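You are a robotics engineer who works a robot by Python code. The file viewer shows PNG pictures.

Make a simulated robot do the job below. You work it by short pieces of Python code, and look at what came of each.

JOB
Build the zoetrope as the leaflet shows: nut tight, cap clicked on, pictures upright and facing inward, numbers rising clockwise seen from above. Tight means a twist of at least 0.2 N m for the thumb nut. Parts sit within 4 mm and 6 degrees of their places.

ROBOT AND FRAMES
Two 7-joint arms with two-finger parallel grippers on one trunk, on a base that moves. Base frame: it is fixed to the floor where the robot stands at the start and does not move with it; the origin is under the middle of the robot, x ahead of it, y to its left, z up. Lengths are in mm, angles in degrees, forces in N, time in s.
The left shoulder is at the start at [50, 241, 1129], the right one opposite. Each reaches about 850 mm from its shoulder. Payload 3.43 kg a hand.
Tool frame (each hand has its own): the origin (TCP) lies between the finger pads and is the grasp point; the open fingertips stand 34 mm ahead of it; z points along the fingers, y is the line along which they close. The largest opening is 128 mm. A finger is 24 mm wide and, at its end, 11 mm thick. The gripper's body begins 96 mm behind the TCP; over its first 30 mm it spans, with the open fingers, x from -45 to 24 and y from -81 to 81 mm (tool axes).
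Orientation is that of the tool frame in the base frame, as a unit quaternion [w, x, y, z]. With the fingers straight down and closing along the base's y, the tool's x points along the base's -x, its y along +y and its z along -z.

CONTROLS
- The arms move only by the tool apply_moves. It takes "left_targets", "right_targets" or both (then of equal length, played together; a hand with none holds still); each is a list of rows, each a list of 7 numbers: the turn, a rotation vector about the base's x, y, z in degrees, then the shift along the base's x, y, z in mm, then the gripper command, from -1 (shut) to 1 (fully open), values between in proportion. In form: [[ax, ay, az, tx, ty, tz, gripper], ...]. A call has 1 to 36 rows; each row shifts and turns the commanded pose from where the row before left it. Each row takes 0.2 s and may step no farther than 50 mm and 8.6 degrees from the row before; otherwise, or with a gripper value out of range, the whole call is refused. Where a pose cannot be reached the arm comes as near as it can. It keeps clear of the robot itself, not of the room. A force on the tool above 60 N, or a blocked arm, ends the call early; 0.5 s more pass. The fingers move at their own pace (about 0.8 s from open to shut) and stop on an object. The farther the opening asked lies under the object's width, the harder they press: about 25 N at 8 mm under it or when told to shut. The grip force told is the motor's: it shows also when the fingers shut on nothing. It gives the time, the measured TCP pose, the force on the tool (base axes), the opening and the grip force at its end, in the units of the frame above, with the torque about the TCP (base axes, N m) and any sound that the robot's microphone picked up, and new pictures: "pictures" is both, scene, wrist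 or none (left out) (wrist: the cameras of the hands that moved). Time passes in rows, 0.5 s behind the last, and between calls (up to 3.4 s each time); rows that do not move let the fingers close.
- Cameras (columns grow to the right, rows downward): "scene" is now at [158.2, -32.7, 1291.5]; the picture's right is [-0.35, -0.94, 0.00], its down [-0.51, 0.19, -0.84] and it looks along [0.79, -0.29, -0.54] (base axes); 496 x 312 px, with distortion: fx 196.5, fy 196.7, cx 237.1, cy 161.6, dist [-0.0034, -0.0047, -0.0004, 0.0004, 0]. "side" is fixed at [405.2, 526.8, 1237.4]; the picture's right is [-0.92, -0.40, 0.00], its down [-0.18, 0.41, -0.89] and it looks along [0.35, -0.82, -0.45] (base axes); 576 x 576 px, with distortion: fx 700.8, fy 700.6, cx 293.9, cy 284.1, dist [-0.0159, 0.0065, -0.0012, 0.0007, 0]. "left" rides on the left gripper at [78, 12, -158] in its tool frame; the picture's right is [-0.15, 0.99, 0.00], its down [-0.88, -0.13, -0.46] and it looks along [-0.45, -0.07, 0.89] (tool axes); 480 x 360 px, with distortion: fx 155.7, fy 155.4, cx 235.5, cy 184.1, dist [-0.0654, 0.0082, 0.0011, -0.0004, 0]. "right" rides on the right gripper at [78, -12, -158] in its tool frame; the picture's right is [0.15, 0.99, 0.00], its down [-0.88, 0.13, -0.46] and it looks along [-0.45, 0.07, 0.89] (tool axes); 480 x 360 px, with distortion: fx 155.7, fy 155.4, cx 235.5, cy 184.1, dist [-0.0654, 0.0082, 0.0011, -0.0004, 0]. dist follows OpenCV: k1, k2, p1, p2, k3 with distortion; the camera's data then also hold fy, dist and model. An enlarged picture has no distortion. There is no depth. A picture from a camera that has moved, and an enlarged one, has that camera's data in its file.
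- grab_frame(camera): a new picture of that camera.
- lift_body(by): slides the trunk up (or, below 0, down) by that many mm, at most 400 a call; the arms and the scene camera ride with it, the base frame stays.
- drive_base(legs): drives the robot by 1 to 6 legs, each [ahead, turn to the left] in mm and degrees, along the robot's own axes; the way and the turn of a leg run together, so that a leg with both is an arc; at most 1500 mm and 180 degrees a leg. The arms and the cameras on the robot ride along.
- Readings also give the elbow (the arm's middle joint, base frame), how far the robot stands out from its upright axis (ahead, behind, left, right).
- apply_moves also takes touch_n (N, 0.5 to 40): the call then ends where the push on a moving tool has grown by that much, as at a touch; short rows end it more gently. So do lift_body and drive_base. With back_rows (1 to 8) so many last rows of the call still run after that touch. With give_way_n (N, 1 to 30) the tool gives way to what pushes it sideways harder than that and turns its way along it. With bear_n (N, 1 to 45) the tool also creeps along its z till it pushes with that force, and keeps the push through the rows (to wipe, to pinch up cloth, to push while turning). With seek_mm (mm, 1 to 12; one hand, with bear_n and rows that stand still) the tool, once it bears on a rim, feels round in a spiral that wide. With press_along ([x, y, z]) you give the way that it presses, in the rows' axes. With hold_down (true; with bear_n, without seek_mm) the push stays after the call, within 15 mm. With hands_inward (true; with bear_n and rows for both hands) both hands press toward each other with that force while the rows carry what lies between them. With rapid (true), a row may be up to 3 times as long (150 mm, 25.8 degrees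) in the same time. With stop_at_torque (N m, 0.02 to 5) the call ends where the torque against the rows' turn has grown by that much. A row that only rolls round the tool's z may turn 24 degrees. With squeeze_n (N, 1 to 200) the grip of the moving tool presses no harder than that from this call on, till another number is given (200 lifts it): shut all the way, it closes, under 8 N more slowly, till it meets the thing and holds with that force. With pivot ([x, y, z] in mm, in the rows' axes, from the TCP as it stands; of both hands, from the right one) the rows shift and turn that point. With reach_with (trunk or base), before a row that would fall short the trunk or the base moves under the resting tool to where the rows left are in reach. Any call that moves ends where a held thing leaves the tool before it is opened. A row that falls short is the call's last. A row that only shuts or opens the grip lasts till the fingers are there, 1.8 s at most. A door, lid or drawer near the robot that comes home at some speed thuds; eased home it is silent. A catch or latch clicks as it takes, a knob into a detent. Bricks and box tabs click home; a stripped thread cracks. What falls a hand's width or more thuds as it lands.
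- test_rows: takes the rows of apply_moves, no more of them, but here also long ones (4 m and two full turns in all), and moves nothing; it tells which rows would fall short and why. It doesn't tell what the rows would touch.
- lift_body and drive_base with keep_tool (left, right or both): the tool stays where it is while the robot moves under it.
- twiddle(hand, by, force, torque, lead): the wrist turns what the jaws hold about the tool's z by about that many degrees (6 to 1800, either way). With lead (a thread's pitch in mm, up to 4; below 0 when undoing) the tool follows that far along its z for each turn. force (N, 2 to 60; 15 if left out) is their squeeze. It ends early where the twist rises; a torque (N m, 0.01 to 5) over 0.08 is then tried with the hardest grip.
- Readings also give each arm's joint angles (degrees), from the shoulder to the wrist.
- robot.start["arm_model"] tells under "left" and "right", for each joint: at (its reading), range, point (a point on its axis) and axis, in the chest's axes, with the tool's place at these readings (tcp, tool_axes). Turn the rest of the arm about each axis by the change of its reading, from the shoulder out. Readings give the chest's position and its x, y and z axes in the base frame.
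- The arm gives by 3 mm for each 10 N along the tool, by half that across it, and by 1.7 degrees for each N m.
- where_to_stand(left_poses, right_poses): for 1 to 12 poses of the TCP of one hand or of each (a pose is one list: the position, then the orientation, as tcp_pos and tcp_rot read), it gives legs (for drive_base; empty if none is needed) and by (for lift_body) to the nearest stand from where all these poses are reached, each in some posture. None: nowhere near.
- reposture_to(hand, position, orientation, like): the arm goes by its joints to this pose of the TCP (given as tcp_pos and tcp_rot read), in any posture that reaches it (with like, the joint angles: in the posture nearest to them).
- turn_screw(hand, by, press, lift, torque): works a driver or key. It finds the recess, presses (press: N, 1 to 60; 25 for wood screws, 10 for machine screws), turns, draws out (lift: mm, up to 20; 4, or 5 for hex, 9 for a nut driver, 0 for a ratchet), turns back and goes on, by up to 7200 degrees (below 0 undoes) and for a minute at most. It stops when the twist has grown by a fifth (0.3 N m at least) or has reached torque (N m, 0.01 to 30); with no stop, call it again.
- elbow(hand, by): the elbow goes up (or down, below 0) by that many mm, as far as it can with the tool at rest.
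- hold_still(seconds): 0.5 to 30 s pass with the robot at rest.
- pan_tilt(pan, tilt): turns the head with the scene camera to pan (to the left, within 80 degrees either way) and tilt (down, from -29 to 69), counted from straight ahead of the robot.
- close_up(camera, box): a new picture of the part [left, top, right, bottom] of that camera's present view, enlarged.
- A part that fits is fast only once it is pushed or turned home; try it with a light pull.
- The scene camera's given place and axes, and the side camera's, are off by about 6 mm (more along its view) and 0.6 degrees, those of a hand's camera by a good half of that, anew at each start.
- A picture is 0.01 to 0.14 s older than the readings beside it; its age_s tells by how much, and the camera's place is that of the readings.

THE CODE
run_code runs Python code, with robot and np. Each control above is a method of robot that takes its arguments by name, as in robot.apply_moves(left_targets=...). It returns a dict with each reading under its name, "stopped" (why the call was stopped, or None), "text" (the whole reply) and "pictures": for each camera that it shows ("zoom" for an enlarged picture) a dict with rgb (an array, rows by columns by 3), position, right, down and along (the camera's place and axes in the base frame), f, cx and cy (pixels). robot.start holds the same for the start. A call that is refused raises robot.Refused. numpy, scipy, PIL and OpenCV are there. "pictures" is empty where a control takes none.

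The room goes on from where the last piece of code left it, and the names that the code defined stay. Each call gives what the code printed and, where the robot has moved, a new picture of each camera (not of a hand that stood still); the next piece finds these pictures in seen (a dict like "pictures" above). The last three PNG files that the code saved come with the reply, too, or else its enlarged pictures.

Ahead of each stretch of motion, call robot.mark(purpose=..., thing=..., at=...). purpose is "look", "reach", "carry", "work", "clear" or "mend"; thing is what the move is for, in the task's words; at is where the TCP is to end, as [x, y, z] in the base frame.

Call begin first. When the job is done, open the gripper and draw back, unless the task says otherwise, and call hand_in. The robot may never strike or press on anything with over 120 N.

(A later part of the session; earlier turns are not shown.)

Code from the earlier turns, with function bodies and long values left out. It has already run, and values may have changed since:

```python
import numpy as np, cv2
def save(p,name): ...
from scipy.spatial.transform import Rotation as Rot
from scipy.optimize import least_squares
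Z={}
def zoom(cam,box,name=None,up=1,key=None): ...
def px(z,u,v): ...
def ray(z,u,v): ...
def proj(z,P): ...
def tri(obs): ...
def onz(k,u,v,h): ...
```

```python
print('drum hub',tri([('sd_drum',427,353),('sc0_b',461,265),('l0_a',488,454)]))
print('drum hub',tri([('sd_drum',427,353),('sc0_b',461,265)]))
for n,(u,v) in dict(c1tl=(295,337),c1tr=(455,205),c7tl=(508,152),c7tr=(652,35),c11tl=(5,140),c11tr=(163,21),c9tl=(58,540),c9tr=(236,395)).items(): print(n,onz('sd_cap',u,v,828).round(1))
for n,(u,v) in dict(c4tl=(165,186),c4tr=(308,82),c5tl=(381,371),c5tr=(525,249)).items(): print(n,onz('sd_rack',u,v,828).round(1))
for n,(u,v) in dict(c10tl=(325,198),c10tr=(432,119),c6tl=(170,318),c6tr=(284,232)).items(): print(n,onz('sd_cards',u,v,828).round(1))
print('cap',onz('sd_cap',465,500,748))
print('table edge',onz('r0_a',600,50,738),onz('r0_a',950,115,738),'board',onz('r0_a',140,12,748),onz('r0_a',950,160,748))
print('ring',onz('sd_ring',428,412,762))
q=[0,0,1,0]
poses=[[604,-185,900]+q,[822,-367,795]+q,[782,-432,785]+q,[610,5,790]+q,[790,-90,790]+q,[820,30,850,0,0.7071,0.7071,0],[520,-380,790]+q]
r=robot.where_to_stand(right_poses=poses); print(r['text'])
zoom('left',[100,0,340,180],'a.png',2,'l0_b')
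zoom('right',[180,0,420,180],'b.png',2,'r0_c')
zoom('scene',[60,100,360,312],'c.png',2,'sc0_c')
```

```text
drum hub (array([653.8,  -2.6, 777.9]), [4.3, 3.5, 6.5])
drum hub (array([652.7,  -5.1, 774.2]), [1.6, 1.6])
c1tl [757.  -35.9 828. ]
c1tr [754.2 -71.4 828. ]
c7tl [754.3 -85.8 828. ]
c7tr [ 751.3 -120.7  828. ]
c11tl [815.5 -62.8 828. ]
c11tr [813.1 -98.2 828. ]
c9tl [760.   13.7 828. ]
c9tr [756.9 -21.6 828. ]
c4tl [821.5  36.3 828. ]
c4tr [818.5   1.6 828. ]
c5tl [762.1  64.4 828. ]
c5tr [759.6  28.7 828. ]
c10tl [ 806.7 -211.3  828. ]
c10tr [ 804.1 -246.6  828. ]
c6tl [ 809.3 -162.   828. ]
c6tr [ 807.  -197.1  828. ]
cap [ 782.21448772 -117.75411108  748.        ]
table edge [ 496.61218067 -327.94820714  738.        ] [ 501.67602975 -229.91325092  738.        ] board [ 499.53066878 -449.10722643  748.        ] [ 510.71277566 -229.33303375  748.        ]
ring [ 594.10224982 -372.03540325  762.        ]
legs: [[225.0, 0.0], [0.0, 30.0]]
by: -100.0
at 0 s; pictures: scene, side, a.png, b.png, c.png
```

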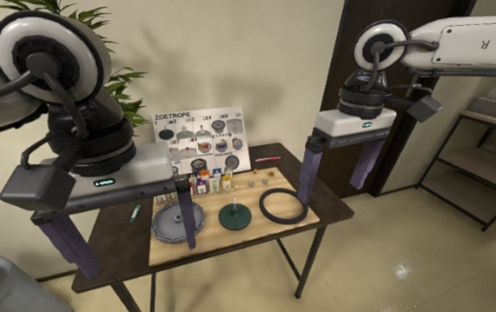

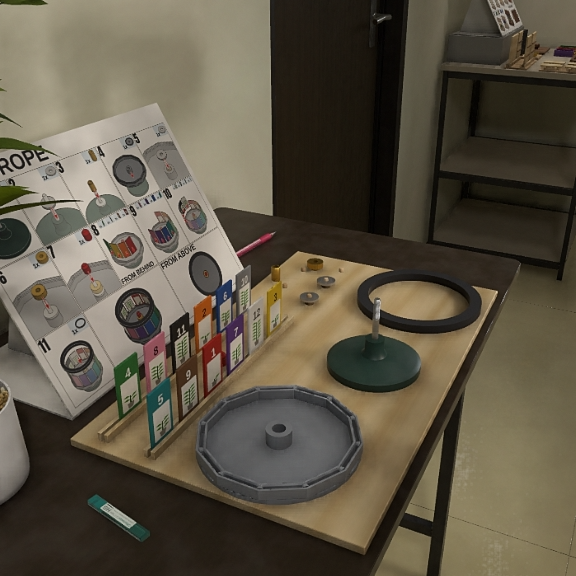

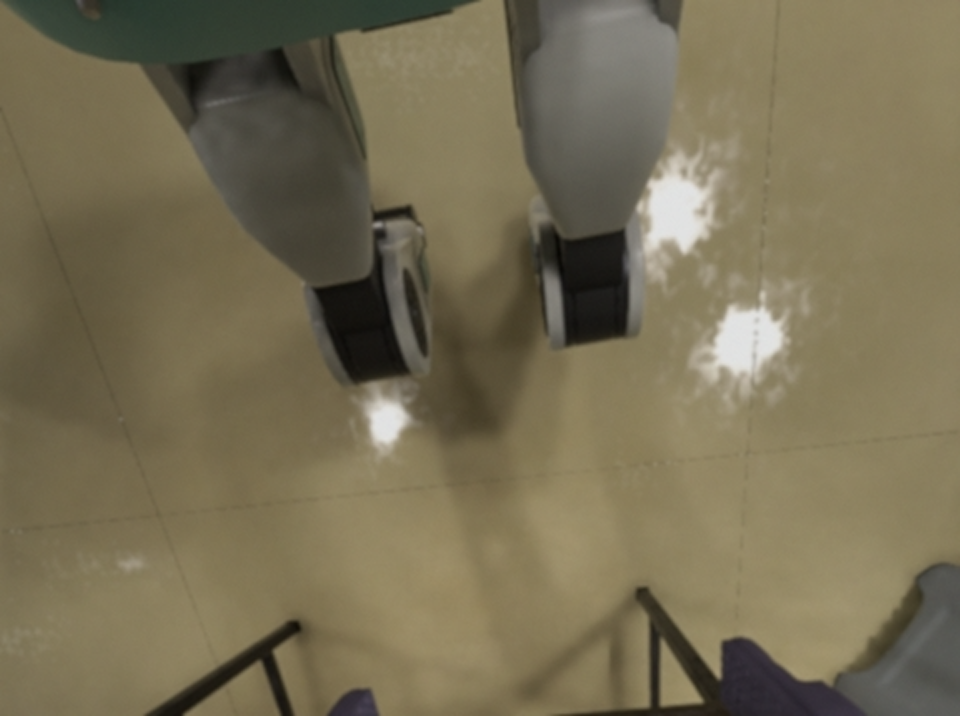

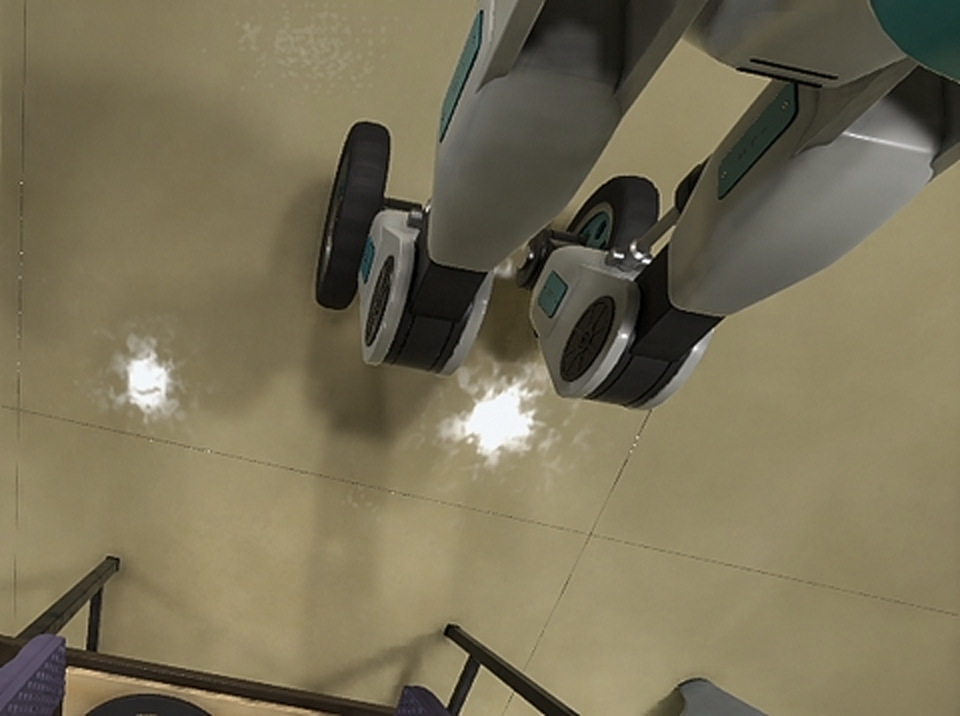

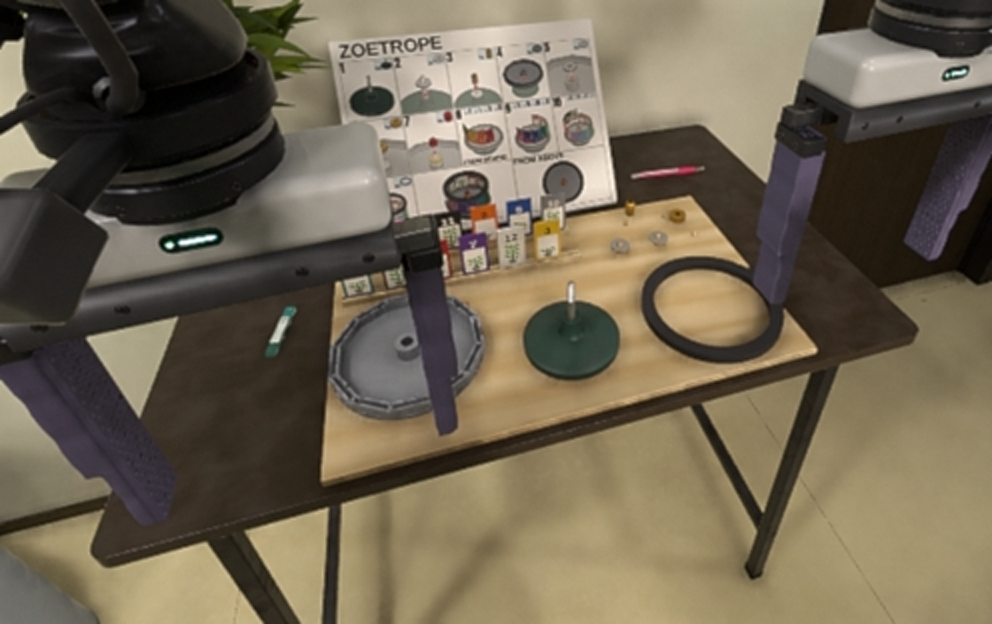

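```python
print('left foot',onz('l0_b',643,593,0),onz('r0_c',452,630,0))
print('right foot',onz('l0_b',293,627,0),onz('r0_c',113,562,0))
print('knee L',tri([('l0_b',595,342),('r0_c',620,403)]),'knee R',tri([('l0_b',383,378),('r0_c',415,370)]))
print('pelvis',tri([('l0_b',408,20),('r0_c',790,75)]))
print('leaflet top r',tri([('sc0_c',590,19),(zoom('side',[85,90,181,186],'a.png',1,'sd_lf'),433,77)]))
AM=robot.start['arm_model']
def fk(side,q,chest=(0,0,1128.6),full=False):
    m=AM[side]; R=np.eye(3); t=np.zeros(3); pts=[]
    for i in range(7):
        a=np.array(m['axis'][i]);a/=np.linalg.norm(a);p=np.array(m['point'][i])
        pts.append(R@p+t+chest)
        Ri=Rot.from_rotvec(a*np.radians(q[i]-m['at'][i])).as_matrix()
        t=R@(p-Ri@p)+t; R=R@Ri
    P=R@np.array(m['tcp'])+t+chest; Rt=R@np.array(m['tool_axes']).T
    return (P,Rt,pts) if full else (P,Rt)
def Rdown(yaw): return Rot.from_euler('z',yaw,degrees=True).as_matrix()@np.diag([-1.,1,-1])
def ik(side,P,Rt,q0,chest,w=0.02):
    rg=np.array(AM[side]['range'])
    def f(q):
        p,R=fk(side,q,chest); return np.r_[p-P,np.degrees(Rot.from_matrix(R@Rt.T).as_rotvec())*5,w*(q-q0)]
    s=least_squares(f,np.clip(q0,rg[:,0]+1,rg[:,1]-1),bounds=(rg[:,0],rg[:,1])); return s.x,np.linalg.norm(s.fun[:6])
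q0=np.array(AM['right']['at'])
for ch in [(250,0,1128.6),(290,0,1128.6),(290,0,1060)]:
    print(ch)
    for P,yaw in [([604,-185,900],0),([604,-185,830],0),([822,-367,795],0),([782,-432,785],0),([653,-3,790],0),([785,-110,790],0),([820,18,845],90),([820,18,845],-90),([820,18,930],90),([805,-228,845],90),([530,-185,900],90),([594,-290,790],0)]:
        q,e=ik('right',np.array(P,float),Rdown(yaw),q0,np.array(ch)); print(P,yaw,q.round(0),round(e,1),fk('right',q,np.array(ch),True)[2][3].round(0))
```

```text
left foot [596.81250255 230.75431674   0.        ] [584.99733338 244.7553559    0.        ]
right foot [ 556.99082683 -559.88858472    0.        ] [ 545.98220158 -539.84434072    0.        ]
knee L (array([188.2, 127.4, 457.8]), [3.4, 3.4]) knee R (array([ 187. , -121.4,  444.3]), [0.7, 0.7])
pelvis (array([ 36. ,   4.4, 689.3]), [2.8, 2.8])
leaflet top r (array([1018.6, -372.8, 1006.3]), [1.4, 1.4])
(250, 0, 1128.6)
[604, -185, 900] 0 [ -45.  145.   39.  127.  -69.   55. -112.] 0.0 [ 494. -411. 1302.]
[604, -185, 830] 0 [ -58.  145.   39.  125.  -84.   51. -103.] 0.0 [ 530. -407. 1255.]
[822, -367, 795] 0 [ -66.  147.   23.   73.  -46.   49. -169.] 27.5 [ 549. -403. 1219.]
[782, -432, 785] 0 [ -66.  140.   20.   74.  -49.   48. -172.] 14.9 [ 530. -433. 1210.]
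[653, -3, 790] 0 [-66. 147.  52. 121. -85.  46. -99.] 127.0 [ 550. -397. 1227.]
[785, -110, 790] 0 [ -66.  147.   45.  101.  -74.   47. -124.] 100.2 [ 550. -398. 1225.]
[820, 18, 845] 90 [ -66.  147.   55.  116. -103.   44. -172.] 198.8 [ 550. -396. 1227.]
[820, 18, 845] -90 [-66. 147.  57. 103. -75.  49. -28.] 174.3 [ 550. -396. 1228.]
[820, 18, 930] 90 [ -66.  147.   66.  115.  -96.   55. -172.] 190.6 [ 550. -395. 1231.]
[805, -228, 845] 90 [ -60.  147.   31.  114. -113.   38. -172.] 140.4 [ 539. -401. 1246.]
[530, -185, 900] 90 [ -66.  135.   67.  144.  -87.   76. -172.] 28.6 [ 515. -448. 1216.]
[594, -290, 790] 0 [ -58.  125.   29.  125.  -95.   52. -118.] 0.0 [ 467. -490. 1212.]
(290, 0, 1128.6)
[604, -185, 900] 0 [ -43.  142.   40.  135.  -72.   55. -105.] 0.0 [ 523. -420. 1305.]
[604, -185, 830] 0 [-59. 142.  40. 134. -91.  53. -95.] 0.0 [ 563. -421. 1248.]
[822, -367, 795] 0 [ -66.  147.   21.   76.  -46.   49. -168.] 0.9 [ 589. -404. 1219.]
[782, -432, 785] 0 [ -66.  132.   27.   80.  -61.   52. -168.] 0.0 [ 542. -466. 1199.]
[653, -3, 790] 0 [-66. 147.  52. 126. -88.  47. -94.] 120.9 [ 590. -397. 1227.]
[785, -110, 790] 0 [ -66.  147.   45.  106.  -77.   47. -119.] 82.9 [ 590. -398. 1225.]
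[820, 18, 845] 90 [ -66.  147.   56.  119. -100.   47. -172.] 179.7 [ 590. -396. 1228.]
[820, 18, 845] -90 [-66. 147.  58. 107. -76.  50. -24.] 158.1 [ 590. -396. 1228.]
[820, 18, 930] 90 [ -66.  147.   68.  118.  -93.   58. -172.] 170.6 [ 590. -394. 1232.]
[805, -228, 845] 90 [ -58.  147.   30.  119. -110.   39. -172.] 123.0 [ 574. -402. 1255.]
[530, -185, 900] 90 [ -66.  137.   68.  144.  -82.   76. -172.] 31.1 [ 561. -441. 1218.]
[594, -290, 790] 0 [ -57.  119.   27.  133. -102.   55. -113.] 0.0 [ 482. -508. 1199.]
(290, 0, 1060)
[604, -185, 900] 0 [ -31.  141.   42.  133.  -57.   62. -114.] 0.0 [ 480. -426. 1267.]
[604, -185, 830] 0 [ -43.  142.   40.  135.  -73.   54. -104.] 0.0 [ 524. -420. 1235.]
[822, -367, 795] 0 [ -63.  138.   37.   78.  -60.   64. -161.] 0.0 [ 558. -441. 1155.]
[782, -432, 785] 0 [ -58.  127.   32.   83.  -65.   63. -166.] 0.0 [ 515. -482. 1150.]
[653, -3, 790] 0 [-66. 147.  63. 125. -81.  57. -95.] 95.5 [ 590. -395. 1161.]
[785, -110, 790] 0 [ -66.  147.   55.  102.  -74.   59. -120.] 56.2 [ 590. -396. 1159.]
[820, 18, 845] 90 [ -66.  147.   66.  118.  -95.   56. -172.] 171.3 [ 590. -395. 1162.]
[820, 18, 845] -90 [-66. 147.  66. 104. -74.  60. -25.] 141.4 [ 590. -395. 1163.]
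[820, 18, 930] 90 [ -66.  147.   78.  116.  -88.   68. -172.] 172.1 [ 589. -394. 1166.]
[805, -228, 845] 90 [ -50.  147.   34.  123. -103.   45. -172.] 141.1 [ 554. -401. 1218.]
[530, -185, 900] 90 [ -66.  132.   89.  144.  -67.   89. -172.] 26.1 [ 545. -457. 1151.]
[594, -290, 790] 0 [ -40.  116.   25.  137.  -89.   63. -119.] 0.0 [ 447. -515. 1160.]
at 0 s; pictures: a.png
```

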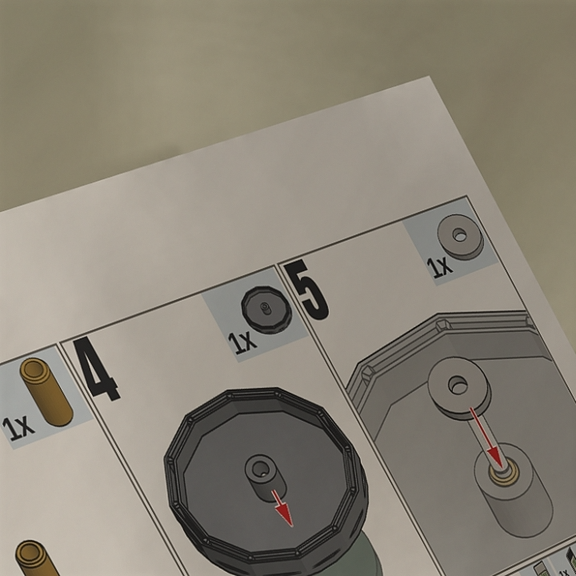

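```python
rng=np.random.default_rng(0)
def ik_best(side,P,Rt,chest,n=12,q0s=None):
    rg=np.array(AM[side]['range']); mid=rg.mean(1); half=(rg[:,1]-rg[:,0])/2; out=[]
    for i in range(n):
        q0=rng.uniform(rg[:,0]+5,rg[:,1]-5) if q0s is None else np.array(q0s,float)
        def f(q):
            p,R=fk(side,q,chest); return np.r_[p-P,np.degrees(Rot.from_matrix(R@Rt.T).as_rotvec())*5,0.5*((q-mid)/half)**3]
        s=least_squares(f,q0,bounds=(rg[:,0],rg[:,1]),max_nfev=80)
        if np.linalg.norm(s.fun[:6])<1 and not any(np.abs(s.x-o).max()<10 for o in out): out.append(s.x)
        if q0s is not None: break
    return out
ch=np.array([260,0,1128.6])
for P,yaw in [([604,-185,900],0),([745,-316,790],0),([820,18,845],90),([530,-185,900],90)]:
    print(P,yaw)
    for q in ik_best('right',np.array(P,float),Rdown(yaw),ch): print('   ',q.round(0),fk('right',q,ch,True)[2][3].round(0))
```

```text
[604, -185, 900] 0
    [ -51.  138.   48.  129.  -75.   63. -107.] [ 506. -436. 1270.]
    [ 101.   51. -101.  129.  -86.   84. -103.] [ 516. -471. 1165.]
    [ 87.  52. -85. 129.  90. -93.  77.] [ 517. -472. 1120.]
    [-52. 138.  48. 129. 105. -63.  73.] [ 507. -437. 1268.]
[745, -316, 790] 0
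    [ 76.  54. -88.  92.  81. -80.  38.] [ 500. -482. 1080.]
    [ 66.  54. -74.  92.  76. -86.  37.] [ 494. -479. 1051.]
    [ 50.  49. -51.  92.  65. -97.  33.] [ 484. -463.  999.]
    [  74.   54.  -86.   92. -100.   81. -142.] [ 499. -482. 1075.]
[820, 18, 845] 90
    [  78.   -4.  -75.   48. -110.   93.  140.] [ 612. -199. 1070.]
    [ 88.  -4. -98.  48. -86.  83. 141.] [ 618. -202. 1116.]
[530, -185, 900] 90
    [101.  55. -99. 144.  93. -85.  -2.] [ 502. -483. 1162.]
    [ 143.   36. -143.  144.  -74.   50.  172.] [ 479. -413. 1325.]
    [-37. 144.  37. 144. -74.  50. 172.] [ 479. -413. 1325.]
at 0 s; pictures: none, as the robot has not moved
```

```python
print('table corner',onz('sc0_c',95,555,738),onz('sc0_c',915,335,738))
def q2R(q): return Rot.from_quat([q[1],q[2],q[3],q[0]]).as_matrix()
def R2q(R): x,y,z,w=Rot.from_matrix(R).as_quat(); return [w,x,y,z]
ch0=np.array([0,0,1128.6])
for P,yaw in [([170,340,760],0),([170,340,760],60),([200,340,720],60)]:
    print(P,yaw)
    for q in ik_best('left',np.array(P,float),Rdown(yaw),ch0,n=8): print('   ',q.round(0),fk('left',q,ch0,True)[2][3].round(0))
for mid,end,yaw in [([-50,250,-90],[-130,50,-210],60),([-50,250,-90],[-130,50,-210],0)]:
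    r=robot.test_rows(left_targets=[[0,0,yaw*0.6]+mid+[1],[0,0,yaw*0.4]+end+[1]]); print(r['text'])
for P,yaw in [([745,-316,960],-70),([745,-316,790],-70),([822,-367,790],-70),([782,-432,785],-70),([653,-3,790],-70),([604,-185,830],-70),([604,-185,900],-70)]:
    q=ik_best('right',np.array(P,float),Rdown(yaw),ch,q0s=[74,54,-86,92,-100,81,-70]); print(P,np.round(q))
qa=np.array(AM['right']['at']); qb=ik_best('right',np.array([745,-316,960.]),Rdown(-70),ch,q0s=[74,54,-86,92,-100,81,-70])[0]
for t in np.linspace(0,1,6): P,R=fk('right',qa+(qb-qa)*t,ch0); print(P.round(0),R[:,2].round(2))
```

```text
table corner [536.59234048 283.78379396 738.        ] [ 477.25336372 -603.81392377  738.        ]
[170, 340, 760] 0
[170, 340, 760] 60
[200, 340, 720] 60
    [-38.  38.  13. 139.  38. -99.  81.] [-84. 434. 925.]
    [ 99. -14. 147. 139. -48. -50. -77.] [ 353.  177. 1157.]
    [   8.   91.  -57.  139. -131.   59.  -60.] [  62.  551. 1120.]
    [-45.  62.   8. 139.  46. -82.  99.] [ -38.  515. 1012.]
left hand would fall short: row 2 (row 2: joint 4 at its end (1 is at the shoulder); short by 134.0 mm and 13.0 degrees; another posture of the arm reaches the last pose; with reach_with the robot looks for a place from which the rows are in reach)
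left hand would fall short: row 2 (row 2: joint 4 at its end (1 is at the shoulder); short by 134.0 mm and 0.0 degrees; another posture of the arm reaches the last pose; with reach_with the robot looks for a place from which the rows are in reach)
[745, -316, 960] [[ 107.   55. -101.   94.  -80.   92.  -72.]]
[745, -316, 790] [[ 79.  54. -93.  92. -97.  78. -72.]]
[822, -367, 790] [[ 80.  45. -93.  65. -92.  78. -90.]]
[782, -432, 785] [[ 77.  56. -90.  71. -93.  77. -95.]]
[653, -3, 790] [[  85.   13. -103.   98.  -97.   76.  -24.]]
[604, -185, 830] [[  87.   51. -100.  128.  -99.   81.  -33.]]
[604, -185, 900] [[ 101.   51. -101.  129.  -86.   84.  -33.]]
[ 390. -326. 1044.] [ 0. -0. -1.]
[ 374. -426. 1035.] [ 0.09  0.11 -0.99]
[ 372. -444.  983.] [ 0.11  0.28 -0.95]
[ 404. -395.  938.] [ 0.05  0.39 -0.92]
[ 445. -333.  929.] [-0.03  0.31 -0.95]
[ 485. -316.  960.] [ 0.  0. -1.]
at 0 s; pictures: scene, side
```

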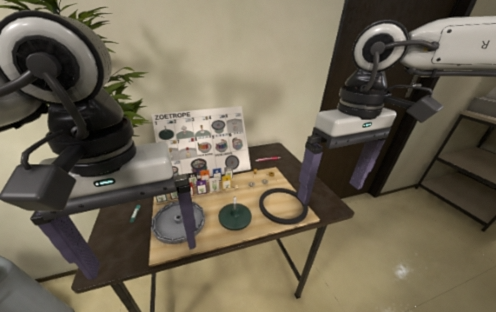

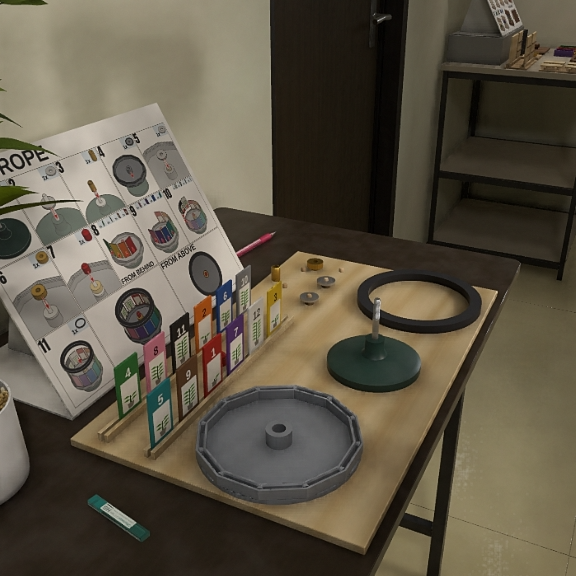

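```python
qa=np.array(AM['left']['at'])
for P,yaw in [([150,370,540],60),([150,370,540],90),([130,380,600],80)]:
  qs=ik_best('left',np.array(P,float),Rdown(yaw),ch0,q0s=[-30,20,-10,100,-90,70,-92]); print(P,yaw,np.round(qs))
def ikl(P,yaw,q0):
    return ik('left',np.array(P,float),Rdown(yaw),np.array(q0,float),ch0,w=0.05)
for q0,yaw in [([-30,20,-10,100,-150,60,-92],0),([-30,20,-10,100,-150,60,-92],60),([-30,20,-10,100,0,-60,-92],90),([-30,20,-10,100,0,-60,-92],0)]:
    qb,e=ikl([150,370,540],yaw,q0); print(yaw,qb.round(0),e)
    for t in np.linspace(0,1,6): P,R,pts=fk('left',qa+(qb-qa)*t,ch0,True); print('  ',P.round(0),R[:,2].round(2),pts[3].round(0),pts[5].round(0))
```

```text
[150, 370, 540] 60 [[ -27.   64.  -37.  109. -150.   48.  -74.]]
[150, 370, 540] 90 [[ -25.   65.  -39.  109. -150.   47.  -42.]]
[130, 380, 600] 80 [[ -45.   76.  -23.  121. -150.   46.  -45.]]
0 [ -34.   58.  -25.  109. -149.   51. -142.] 0.05209702690602501
   [ 370.   42. 1041.] [-0.  0. -1.] [ 341.  330. 1194.] [ 370.   42. 1277.]
   [406.  32. 937.] [-0.09 -0.31 -0.95] [ 325.  369. 1061.] [ 427.  105. 1161.]
   [416.  67. 813.] [-0.05 -0.45 -0.89] [250. 407. 959.] [ 428.  173. 1023.]
   [375. 148. 681.] [ 0.02 -0.4  -0.91] [144. 442. 911.] [370. 244. 896.]
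   [276. 259. 580.] [ 0.04 -0.22 -0.98] [ 40. 473. 922.] [267. 311. 810.]
   [150. 370. 540.] [ 0.  0. -1.] [-32. 500. 977.] [150. 370. 776.]
60 [ -42.   39.   -4.  109. -152.   62. -103.] 0.019070002413757347
   [ 370.   42. 1041.] [-0.  0. -1.] [ 341.  330. 1194.] [ 370.   42. 1277.]
   [396.   9. 955.] [-0.1  -0.35 -0.93] [ 331.  351. 1052.] [ 420.   91. 1175.]
   [416.  23. 850.] [-0.06 -0.55 -0.83] [256. 372. 936.] [ 430.  152. 1047.]
   [395.  96. 718.] [ 0.05 -0.54 -0.84] [139. 393. 872.] [383. 223. 916.]
   [301. 219. 595.] [ 0.09 -0.33 -0.94] [ 10. 414. 874.] [281. 297. 817.]
   [150. 370. 540.] [-0.  0. -1.] [-97. 434. 935.] [150. 370. 776.]
90 [  58.   64. -143.  109.   15.  -33. -172.] 0.37144483039430304
   [ 370.   42. 1041.] [-0.  0. -1.] [ 341.  330. 1194.] [ 370.   42. 1277.]
   [320.   4. 958.] [-0.42 -0.35 -0.83] [ 330.  374. 1143.] [ 420.   87. 1155.]
   [320. -23. 901.] [-0.44 -0.73 -0.52] [ 305.  416. 1099.] [ 424.  150. 1024.]
   [360.  14. 797.] [-0.07 -0.89 -0.46] [ 266.  454. 1064.] [375. 223. 905.]
   [332. 156. 637.] [ 0.22 -0.61 -0.76] [ 218.  488. 1043.] [279. 300. 816.]
   [150. 370. 540.] [ 0.  0. -1.] [ 165.  515. 1039.] [150. 370. 776.]
0 [-30.  -9.  33. 109.   9. -79. -35.] 0.035333699705515746
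   [ 370.   42. 1041.] [-0.  0. -1.] [ 341.  330. 1194.] [ 370.   42. 1277.]
   [ 271. -124. 1143.] [-0.51 -0.77 -0.38] [ 348.  302. 1063.] [ 392.   57. 1233.]
   [ 400.  -64. 1309.] [-0.11 -0.75  0.65] [294. 276. 940.] [ 426.  113. 1155.]
   [ 620.  161. 1157.] [ 0.81 -0.15  0.56] [189. 251. 851.] [ 428.  196. 1024.]
   [541. 345. 759.] [ 0.85  0.24 -0.47] [ 52. 227. 818.] [341. 288. 871.]
   [150. 370. 540.] [ 0.  0. -1.] [-87. 202. 853.] [150. 370. 776.]
at 0 s; pictures: none, as the robot has not moved
```

```python
S={}
def upd(r):
    for k,v in r.items():
        if k not in('pictures','text'): S[k]=v
    return r
def brief(r,side='right'):
    print('t',r['time'],'stop',r['stopped'],'pos',r[side+'_tcp_pos'],'yaw/tilt',yawtilt(q2R(r[side+'_tcp_rot'])),'F',r[side+'_wrist_force'],'T',r[side+'_wrist_torque'],'open',r[side+'_opening'],'grip',r[side+'_grip_force'],'q',r[side+'_joint angles'])
    for l in r['text'].split('\n'):
        if not any(l.startswith(p) for p in ['time','left_','right_','trunk','robot x','stands','chest','head']): print('   >',l)
def yawtilt(R):
    yaw=np.degrees(np.arctan2(-R[1,0]-R[0,1],-R[0,0]+R[1,1])); return (round(float(yaw),2),np.degrees(R[:2,2]).round(2).tolist())
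robot.mark(purpose='clear',thing='left arm, out of the way of the zoetrope parts',at=[150,370,540])
r=upd(robot.reposture_to(hand='left',position=[150,370,540],orientation=R2q(Rdown(60)),like=[-42,39,-4,109,-152,62,-103])); brief(r,'left')
robot.mark(purpose='reach',thing='first washer',at=[745,-316,960])
r=upd(robot.reposture_to(hand='right',position=[485,-316,960],orientation=R2q(Rdown(-70)),like=[107,55,-101,94,-80,92,-72])); brief(r)
print(r['text'])
```

```text
t 5.3 stop None pos [149.4, 369.5, 540.4] yaw/tilt (60.0, [0.0, 0.0]) F [0.1, 0.0, 0.4] T [0.02, -0.01, -0.01] open 128.0 grip 0.2 q [-41.9, 38.4, -3.8, 108.6, -151.8, 61.7, -103.7]
t 10.1 stop None pos [485.5, -317.0, 960.1] yaw/tilt (-69.89, [0.13, 0.19]) F [-0.4, 0.2, -0.1] T [0.0, -0.05, 0.02] open 128.2 grip 0.1 q [104.4, 55.4, -97.9, 93.7, -81.6, 93.4, -72.2]
time: 10.1
left_tcp_pos: [149.5, 369.2, 540.4]
left_tcp_rot: [0.0, -0.5, 0.866, 0.0]
left_wrist_force: [-0.2, -0.5, 0.0]
left_wrist_torque: [-0.01, 0.01, 0.02]
left_opening: 128.0
left_grip_force: 0.0
left_joint angles: [-41.7, 38.2, -3.9, 108.3, -151.9, 61.7, -103.8]
left_elbow: [-99.7, 431.0, 931.2]
right_tcp_pos: [485.5, -317.0, 960.1]
right_tcp_rot: [0.0, 0.573, 0.82, 0.002]
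right_wrist_force: [-0.4, 0.2, -0.1]
right_wrist_torque: [0.0, -0.05, 0.02]
right_opening: 128.2
right_grip_force: 0.1
right_joint angles: [104.4, 55.4, -97.9, 93.7, -81.6, 93.4, -72.2]
right_elbow: [236.5, -485.1, 1174.3]
trunk travel left (down, up): [-300.0, 101.0]
robot x, y, heading: [-0.9, -1.0, 0.3]
stands out: [566.0, 280.0, 500.0, 550.0]
chest position: [0.6, 0.0, 1130.0]
chest axes: [[1.0, 0.0, 0.0], [0.0, 1.0, 0.0], [0.0, 0.0, 1.0]]
head pan, tilt: [-20.4, 32.8]
at 10 s; pictures: scene, right, left, side
```

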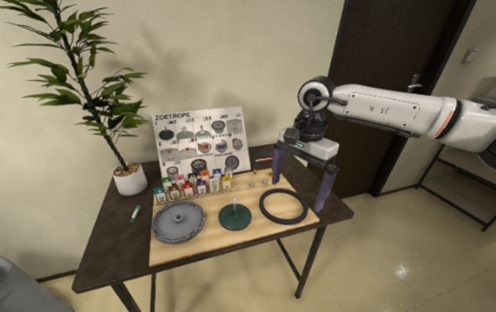

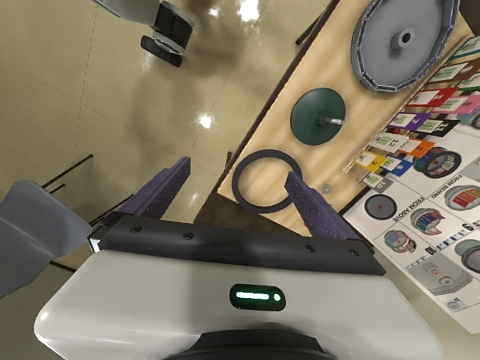

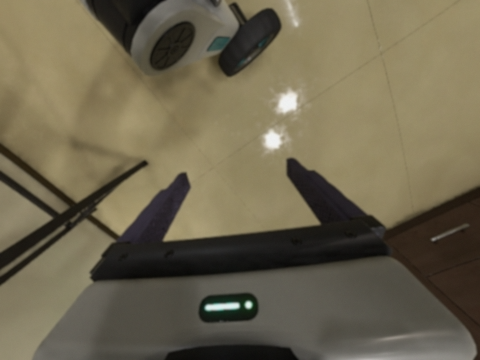

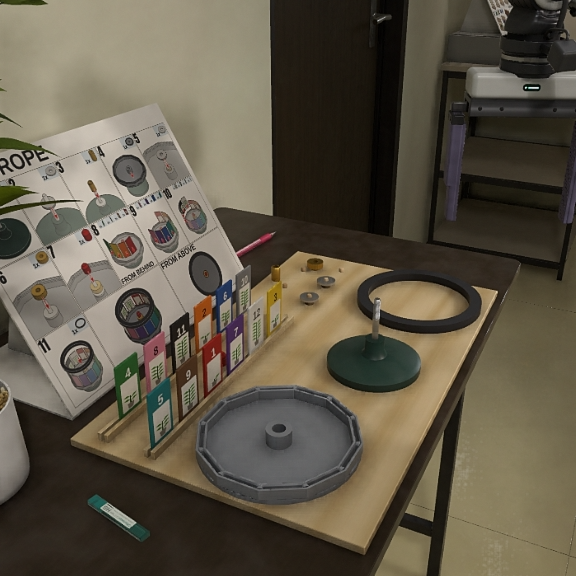

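```python
POSE={}
def rawproj(c,P):
    P=np.asarray(P,float)-c['position']; w=P@c['along']; x=P@c['right']/w; y=P@c['down']/w
    k1,k2,p1,p2,k3=c['dist']; r2=x*x+y*y; s=1+k1*r2+k2*r2*r2+k3*r2**3
    return c['f']*(x*s+2*p1*x*y+p2*(r2+2*x*x))+c['cx'], c['fy']*(y*s+p1*(r2+2*y*y)+2*p2*x*y)+c['cy']
def look(cam,P,zf=6,name=None,key=None,up=None):
    c=robot.grab_frame(camera=cam)['pictures'][cam]; H,W=c['rgb'].shape[:2]
    u,v=rawproj(c,P); w=W/zf;h=H/zf
    l=float(np.clip(u-w/2,0,W-w)); t=float(np.clip(v-h/2,0,H-h))
    if up is None: up=1.5 if cam=='side' else 2
    z=zoom(cam,[round(l),round(t),round(l)+round(w),round(t)+round(h)],name,up,key)
    z['tcp']=np.array(S['right_tcp_pos']); z['rot']=np.array(S['right_tcp_rot']); z['t']=S['time']
    return z
look('right',[604,-185,820],3,'a.png','r1_a')
look('right',[653,-3,770],3,'b.png','r1_b')
look('right',[780,-220,800],3,'c.png','r1_c')
look('side',[485,-316,960],3,None,'sd1_hand')
look('scene',[485,-316,960],4,None,'sc1_hand')
look('scene',[790,-20,800],6,None,'sc1_a');look('scene',[790,-150,800],6,None,'sc1_b');look('scene',[653,-3,770],6,None,'sc1_c');look('scene',[604,-185,800],6,None,'sc1_d');look('scene',[780,-370,760],6,None,'sc1_e')
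for k in ['r1_a']:
    z=Z[k]; R=q2R(z['rot']); print(R.T@(z['position']-z['tcp']),R.T@z['along'],R.T@z['right'])
c=robot.start['pictures']['right'];R=q2R(robot.start['right_tcp_rot']);print(R.T@(c['position']-robot.start['right_tcp_pos']),R.T@c['along'],R.T@c['right'])
```

```text
[  79.1178707   -11.85941715 -157.65892541] [-0.45260041  0.06629068  0.88918778] [0.14710534 0.98907815 0.00107873]
[  79.19608381  -11.35809608 -159.24190392] [-0.45374619  0.06650585  0.88869415] [1.46577418e-01 9.89208823e-01 7.91177418e-04]
at 10 s; pictures: a.png, b.png, c.png
```

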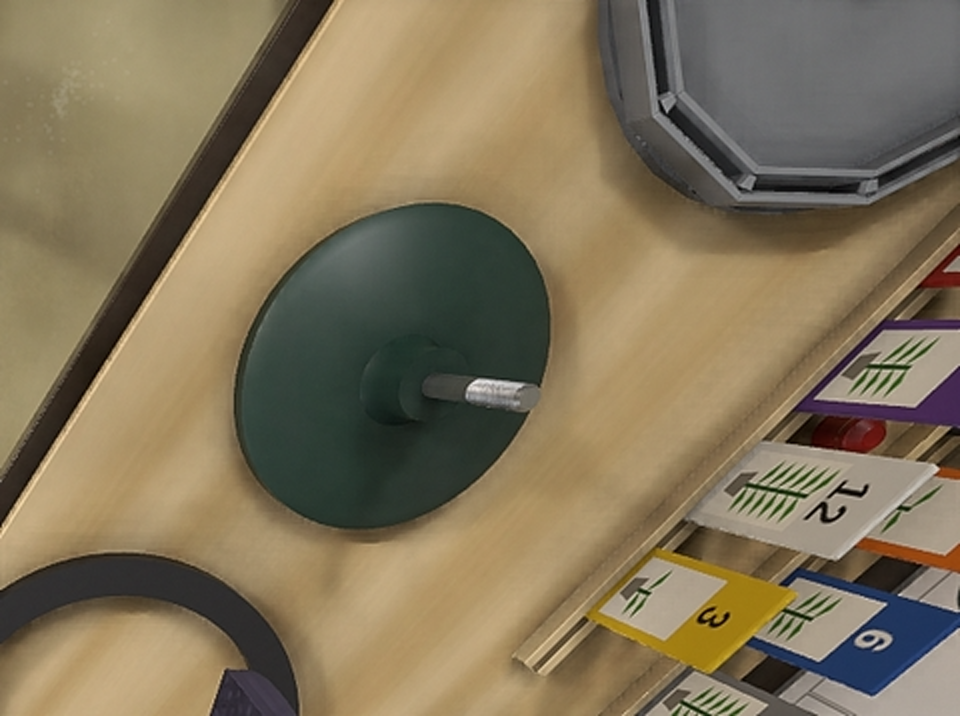

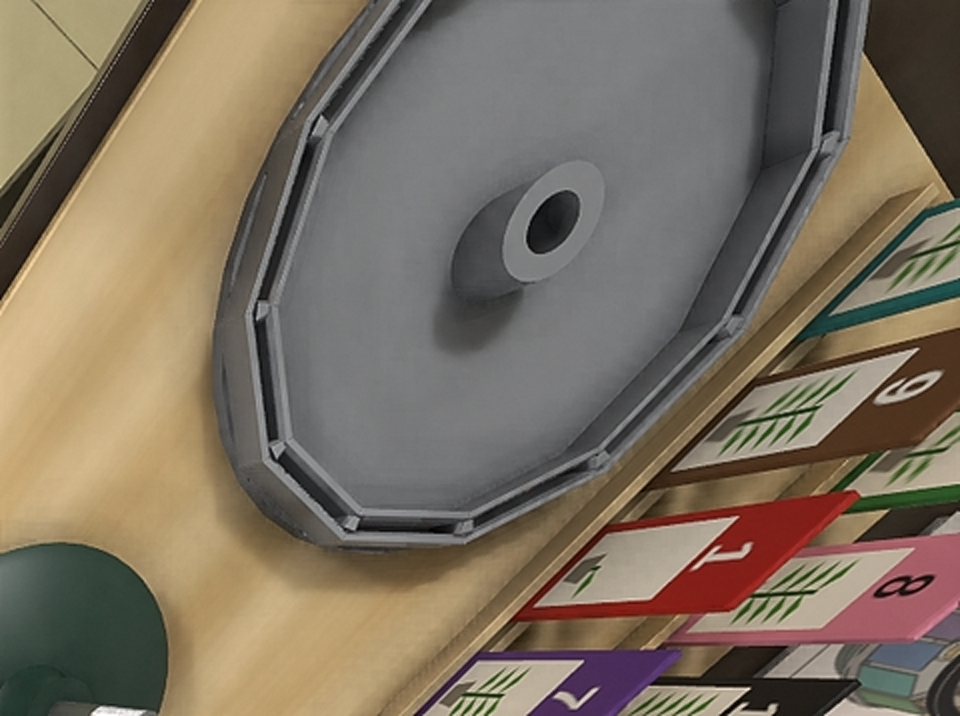

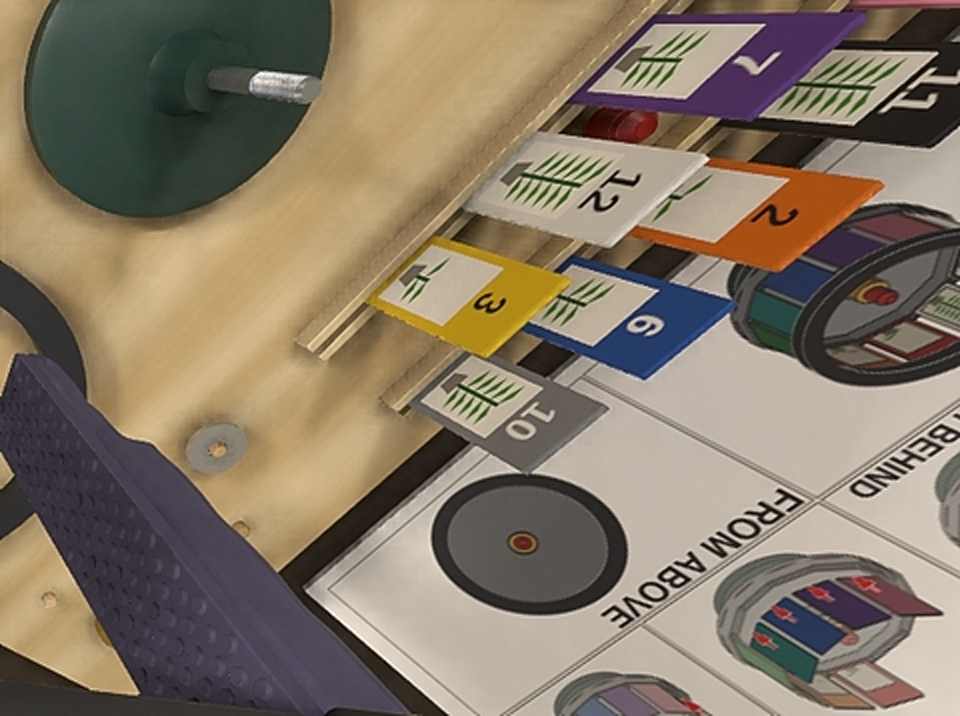

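```python
robot.mark(purpose='reach',thing='first washer',at=[745,-316,960])
r=upd(robot.drive_base(legs=[[260,0]])); brief(r); print(r['robot x, y, heading'],r['chest position'],r['chest axes'])
look('right',[760,-360,760],4,'a.png','r2_a')
look('right',[604,-185,820],3,'b.png','r2_b')
look('right',[785,-150,800],2.5,'c.png','r2_c')
```

```text
t 12.1 stop None pos [742.2, -318.4, 960.0] yaw/tilt (-69.96, [0.13, 0.19]) F [-0.1, -0.2, 0.9] T [-0.01, -0.01, 0.04] open 128.2 grip 0.1 q [104.4, 55.4, -97.9, 93.7, -81.6, 93.4, -72.2]
[256.1, -0.2, -0.1] [258.7, 1.3, 1129.0] [[1.0, -0.0031, 0.0001], [0.0031, 1.0, 0.0], [-0.0001, 0.0, 1.0]]
at 12 s; pictures: scene, right, left, side, a.png, b.png, c.png
```

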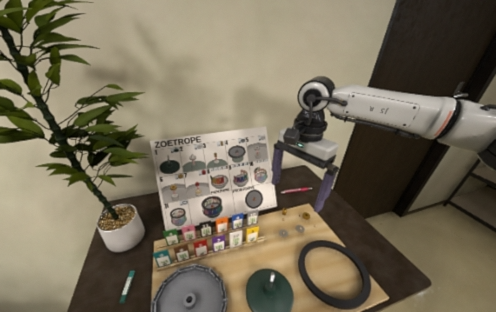

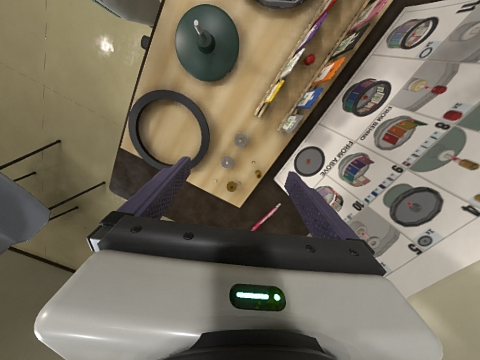

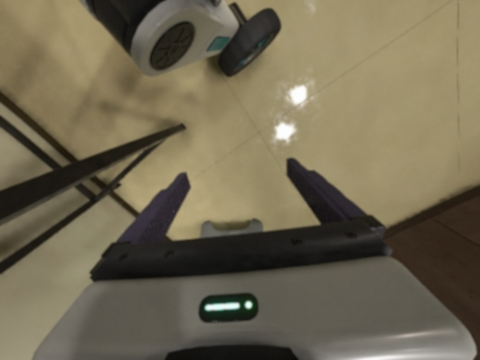

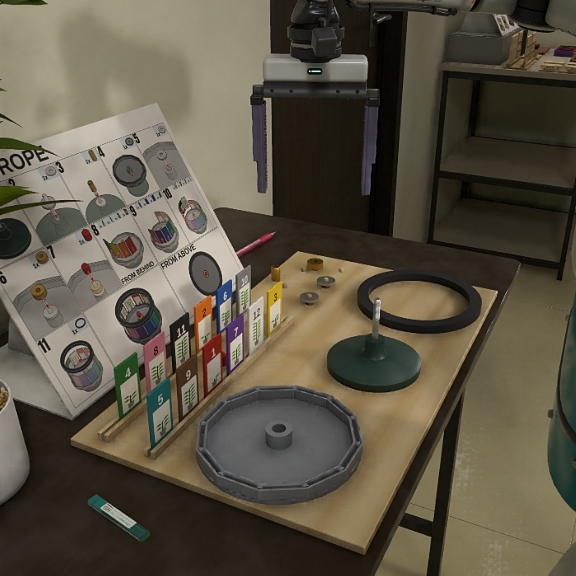

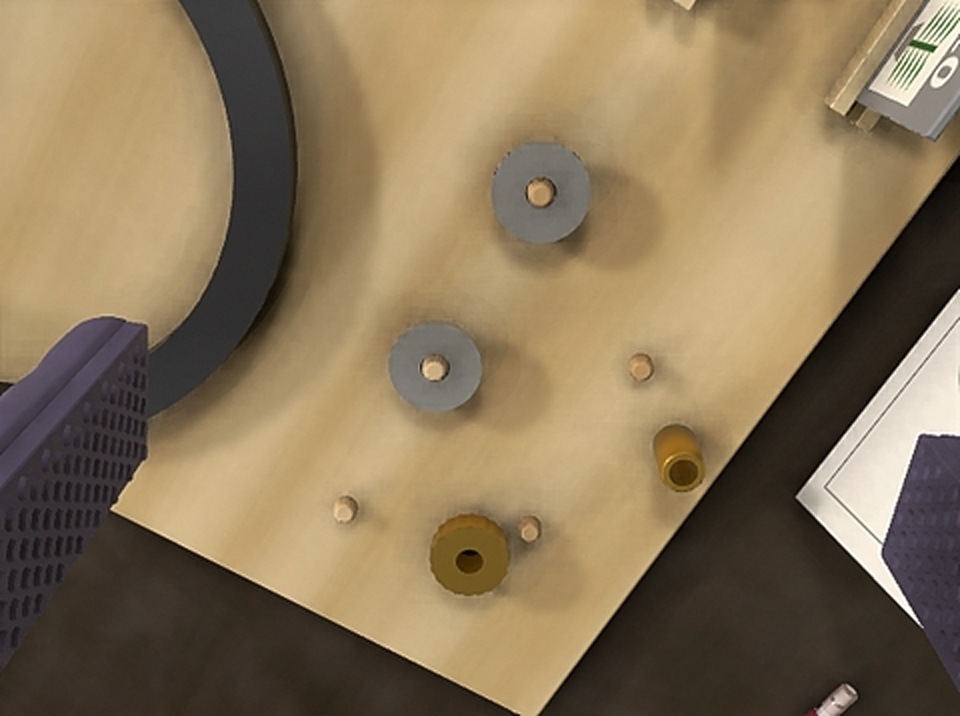

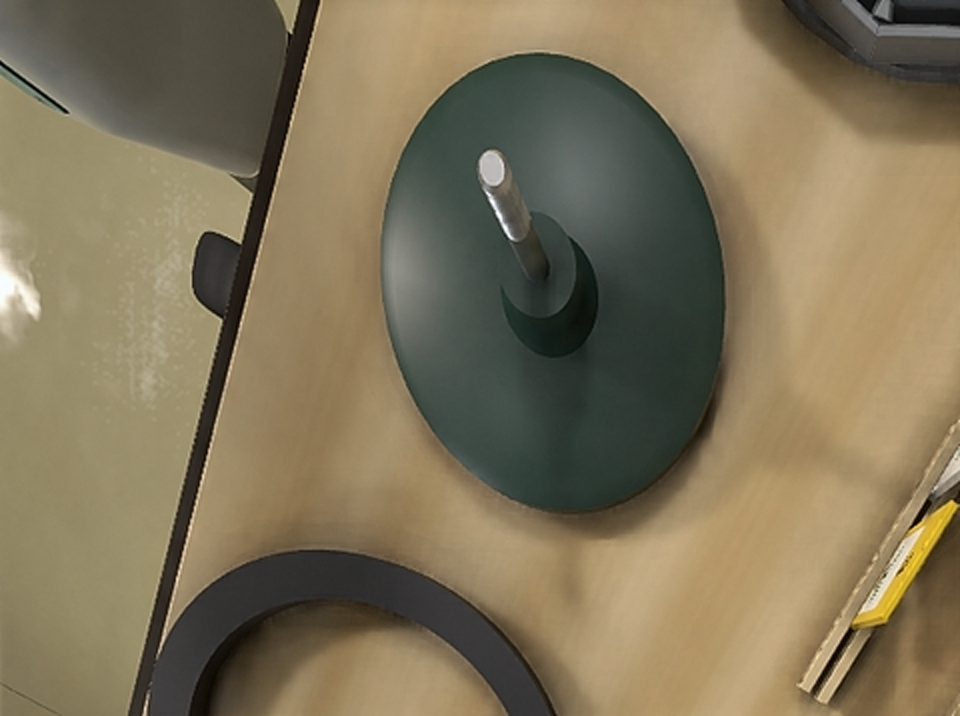

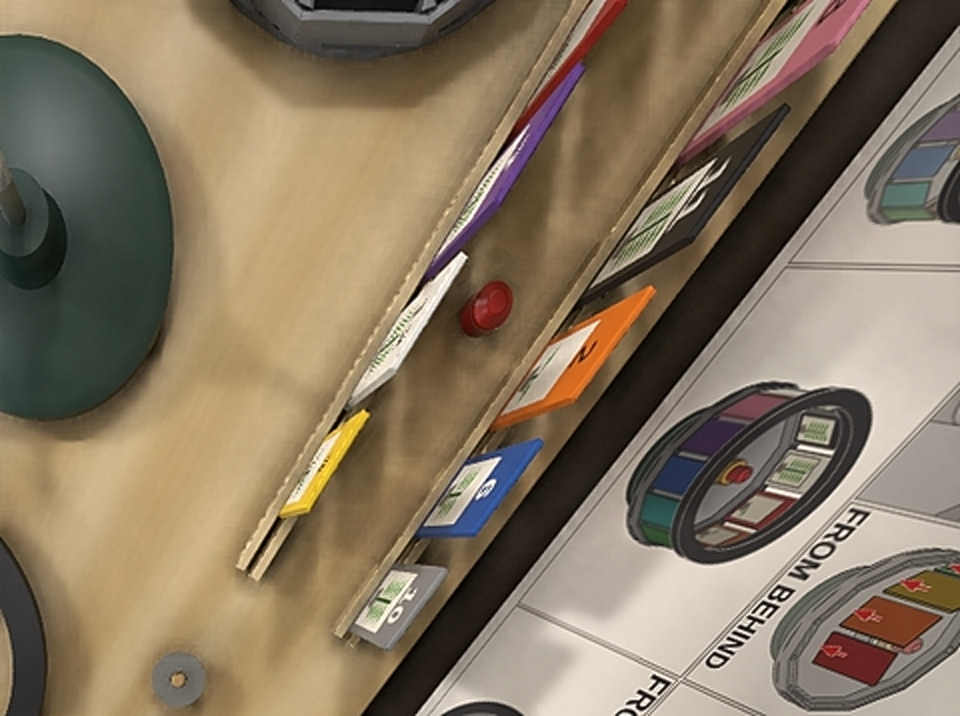

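```python
def tool(): return np.array(S['right_tcp_pos'],float),q2R(S['right_tcp_rot'])
p,R=tool()
look('side',p+R@[0,0,10],4,'a.png','sd2_hand')
look('right',p+R@[0,-66,25],6,'b.png','r2_fm')
look('right',p+R@[0,66,25],6,'c.png','r2_fp')
z=Z['r2_a']; print(R.T@(z['position']-z['tcp']),R.T@z['along'],R.T@z['right'])
for k,s in [('r2_fm',-1),('r2_fp',1)]: print(proj(Z[k],[p+R@[x,s*64.1,34] for x in(-12,0,12)]).round(0))
print(proj(Z['sd2_hand'],[p+R@[x,s*64.1,34] for s in (-1,1) for x in(-12,0,12)]).round(0))
```

```text
[  77.85622594  -10.274609   -158.15634825] [-0.45062653  0.06334376  0.89038106] [0.14562753 0.98933464 0.00327811]
[[535. 431.]
 [536. 334.]
 [536. 231.]]
[[403. 421.]
 [431. 330.]
 [460. 235.]]
[[710. 523.]
 [712. 540.]
 [713. 558.]
 [151. 511.]
 [146. 528.]
 [141. 545.]]
at 12 s; pictures: a.png, b.png, c.png
```

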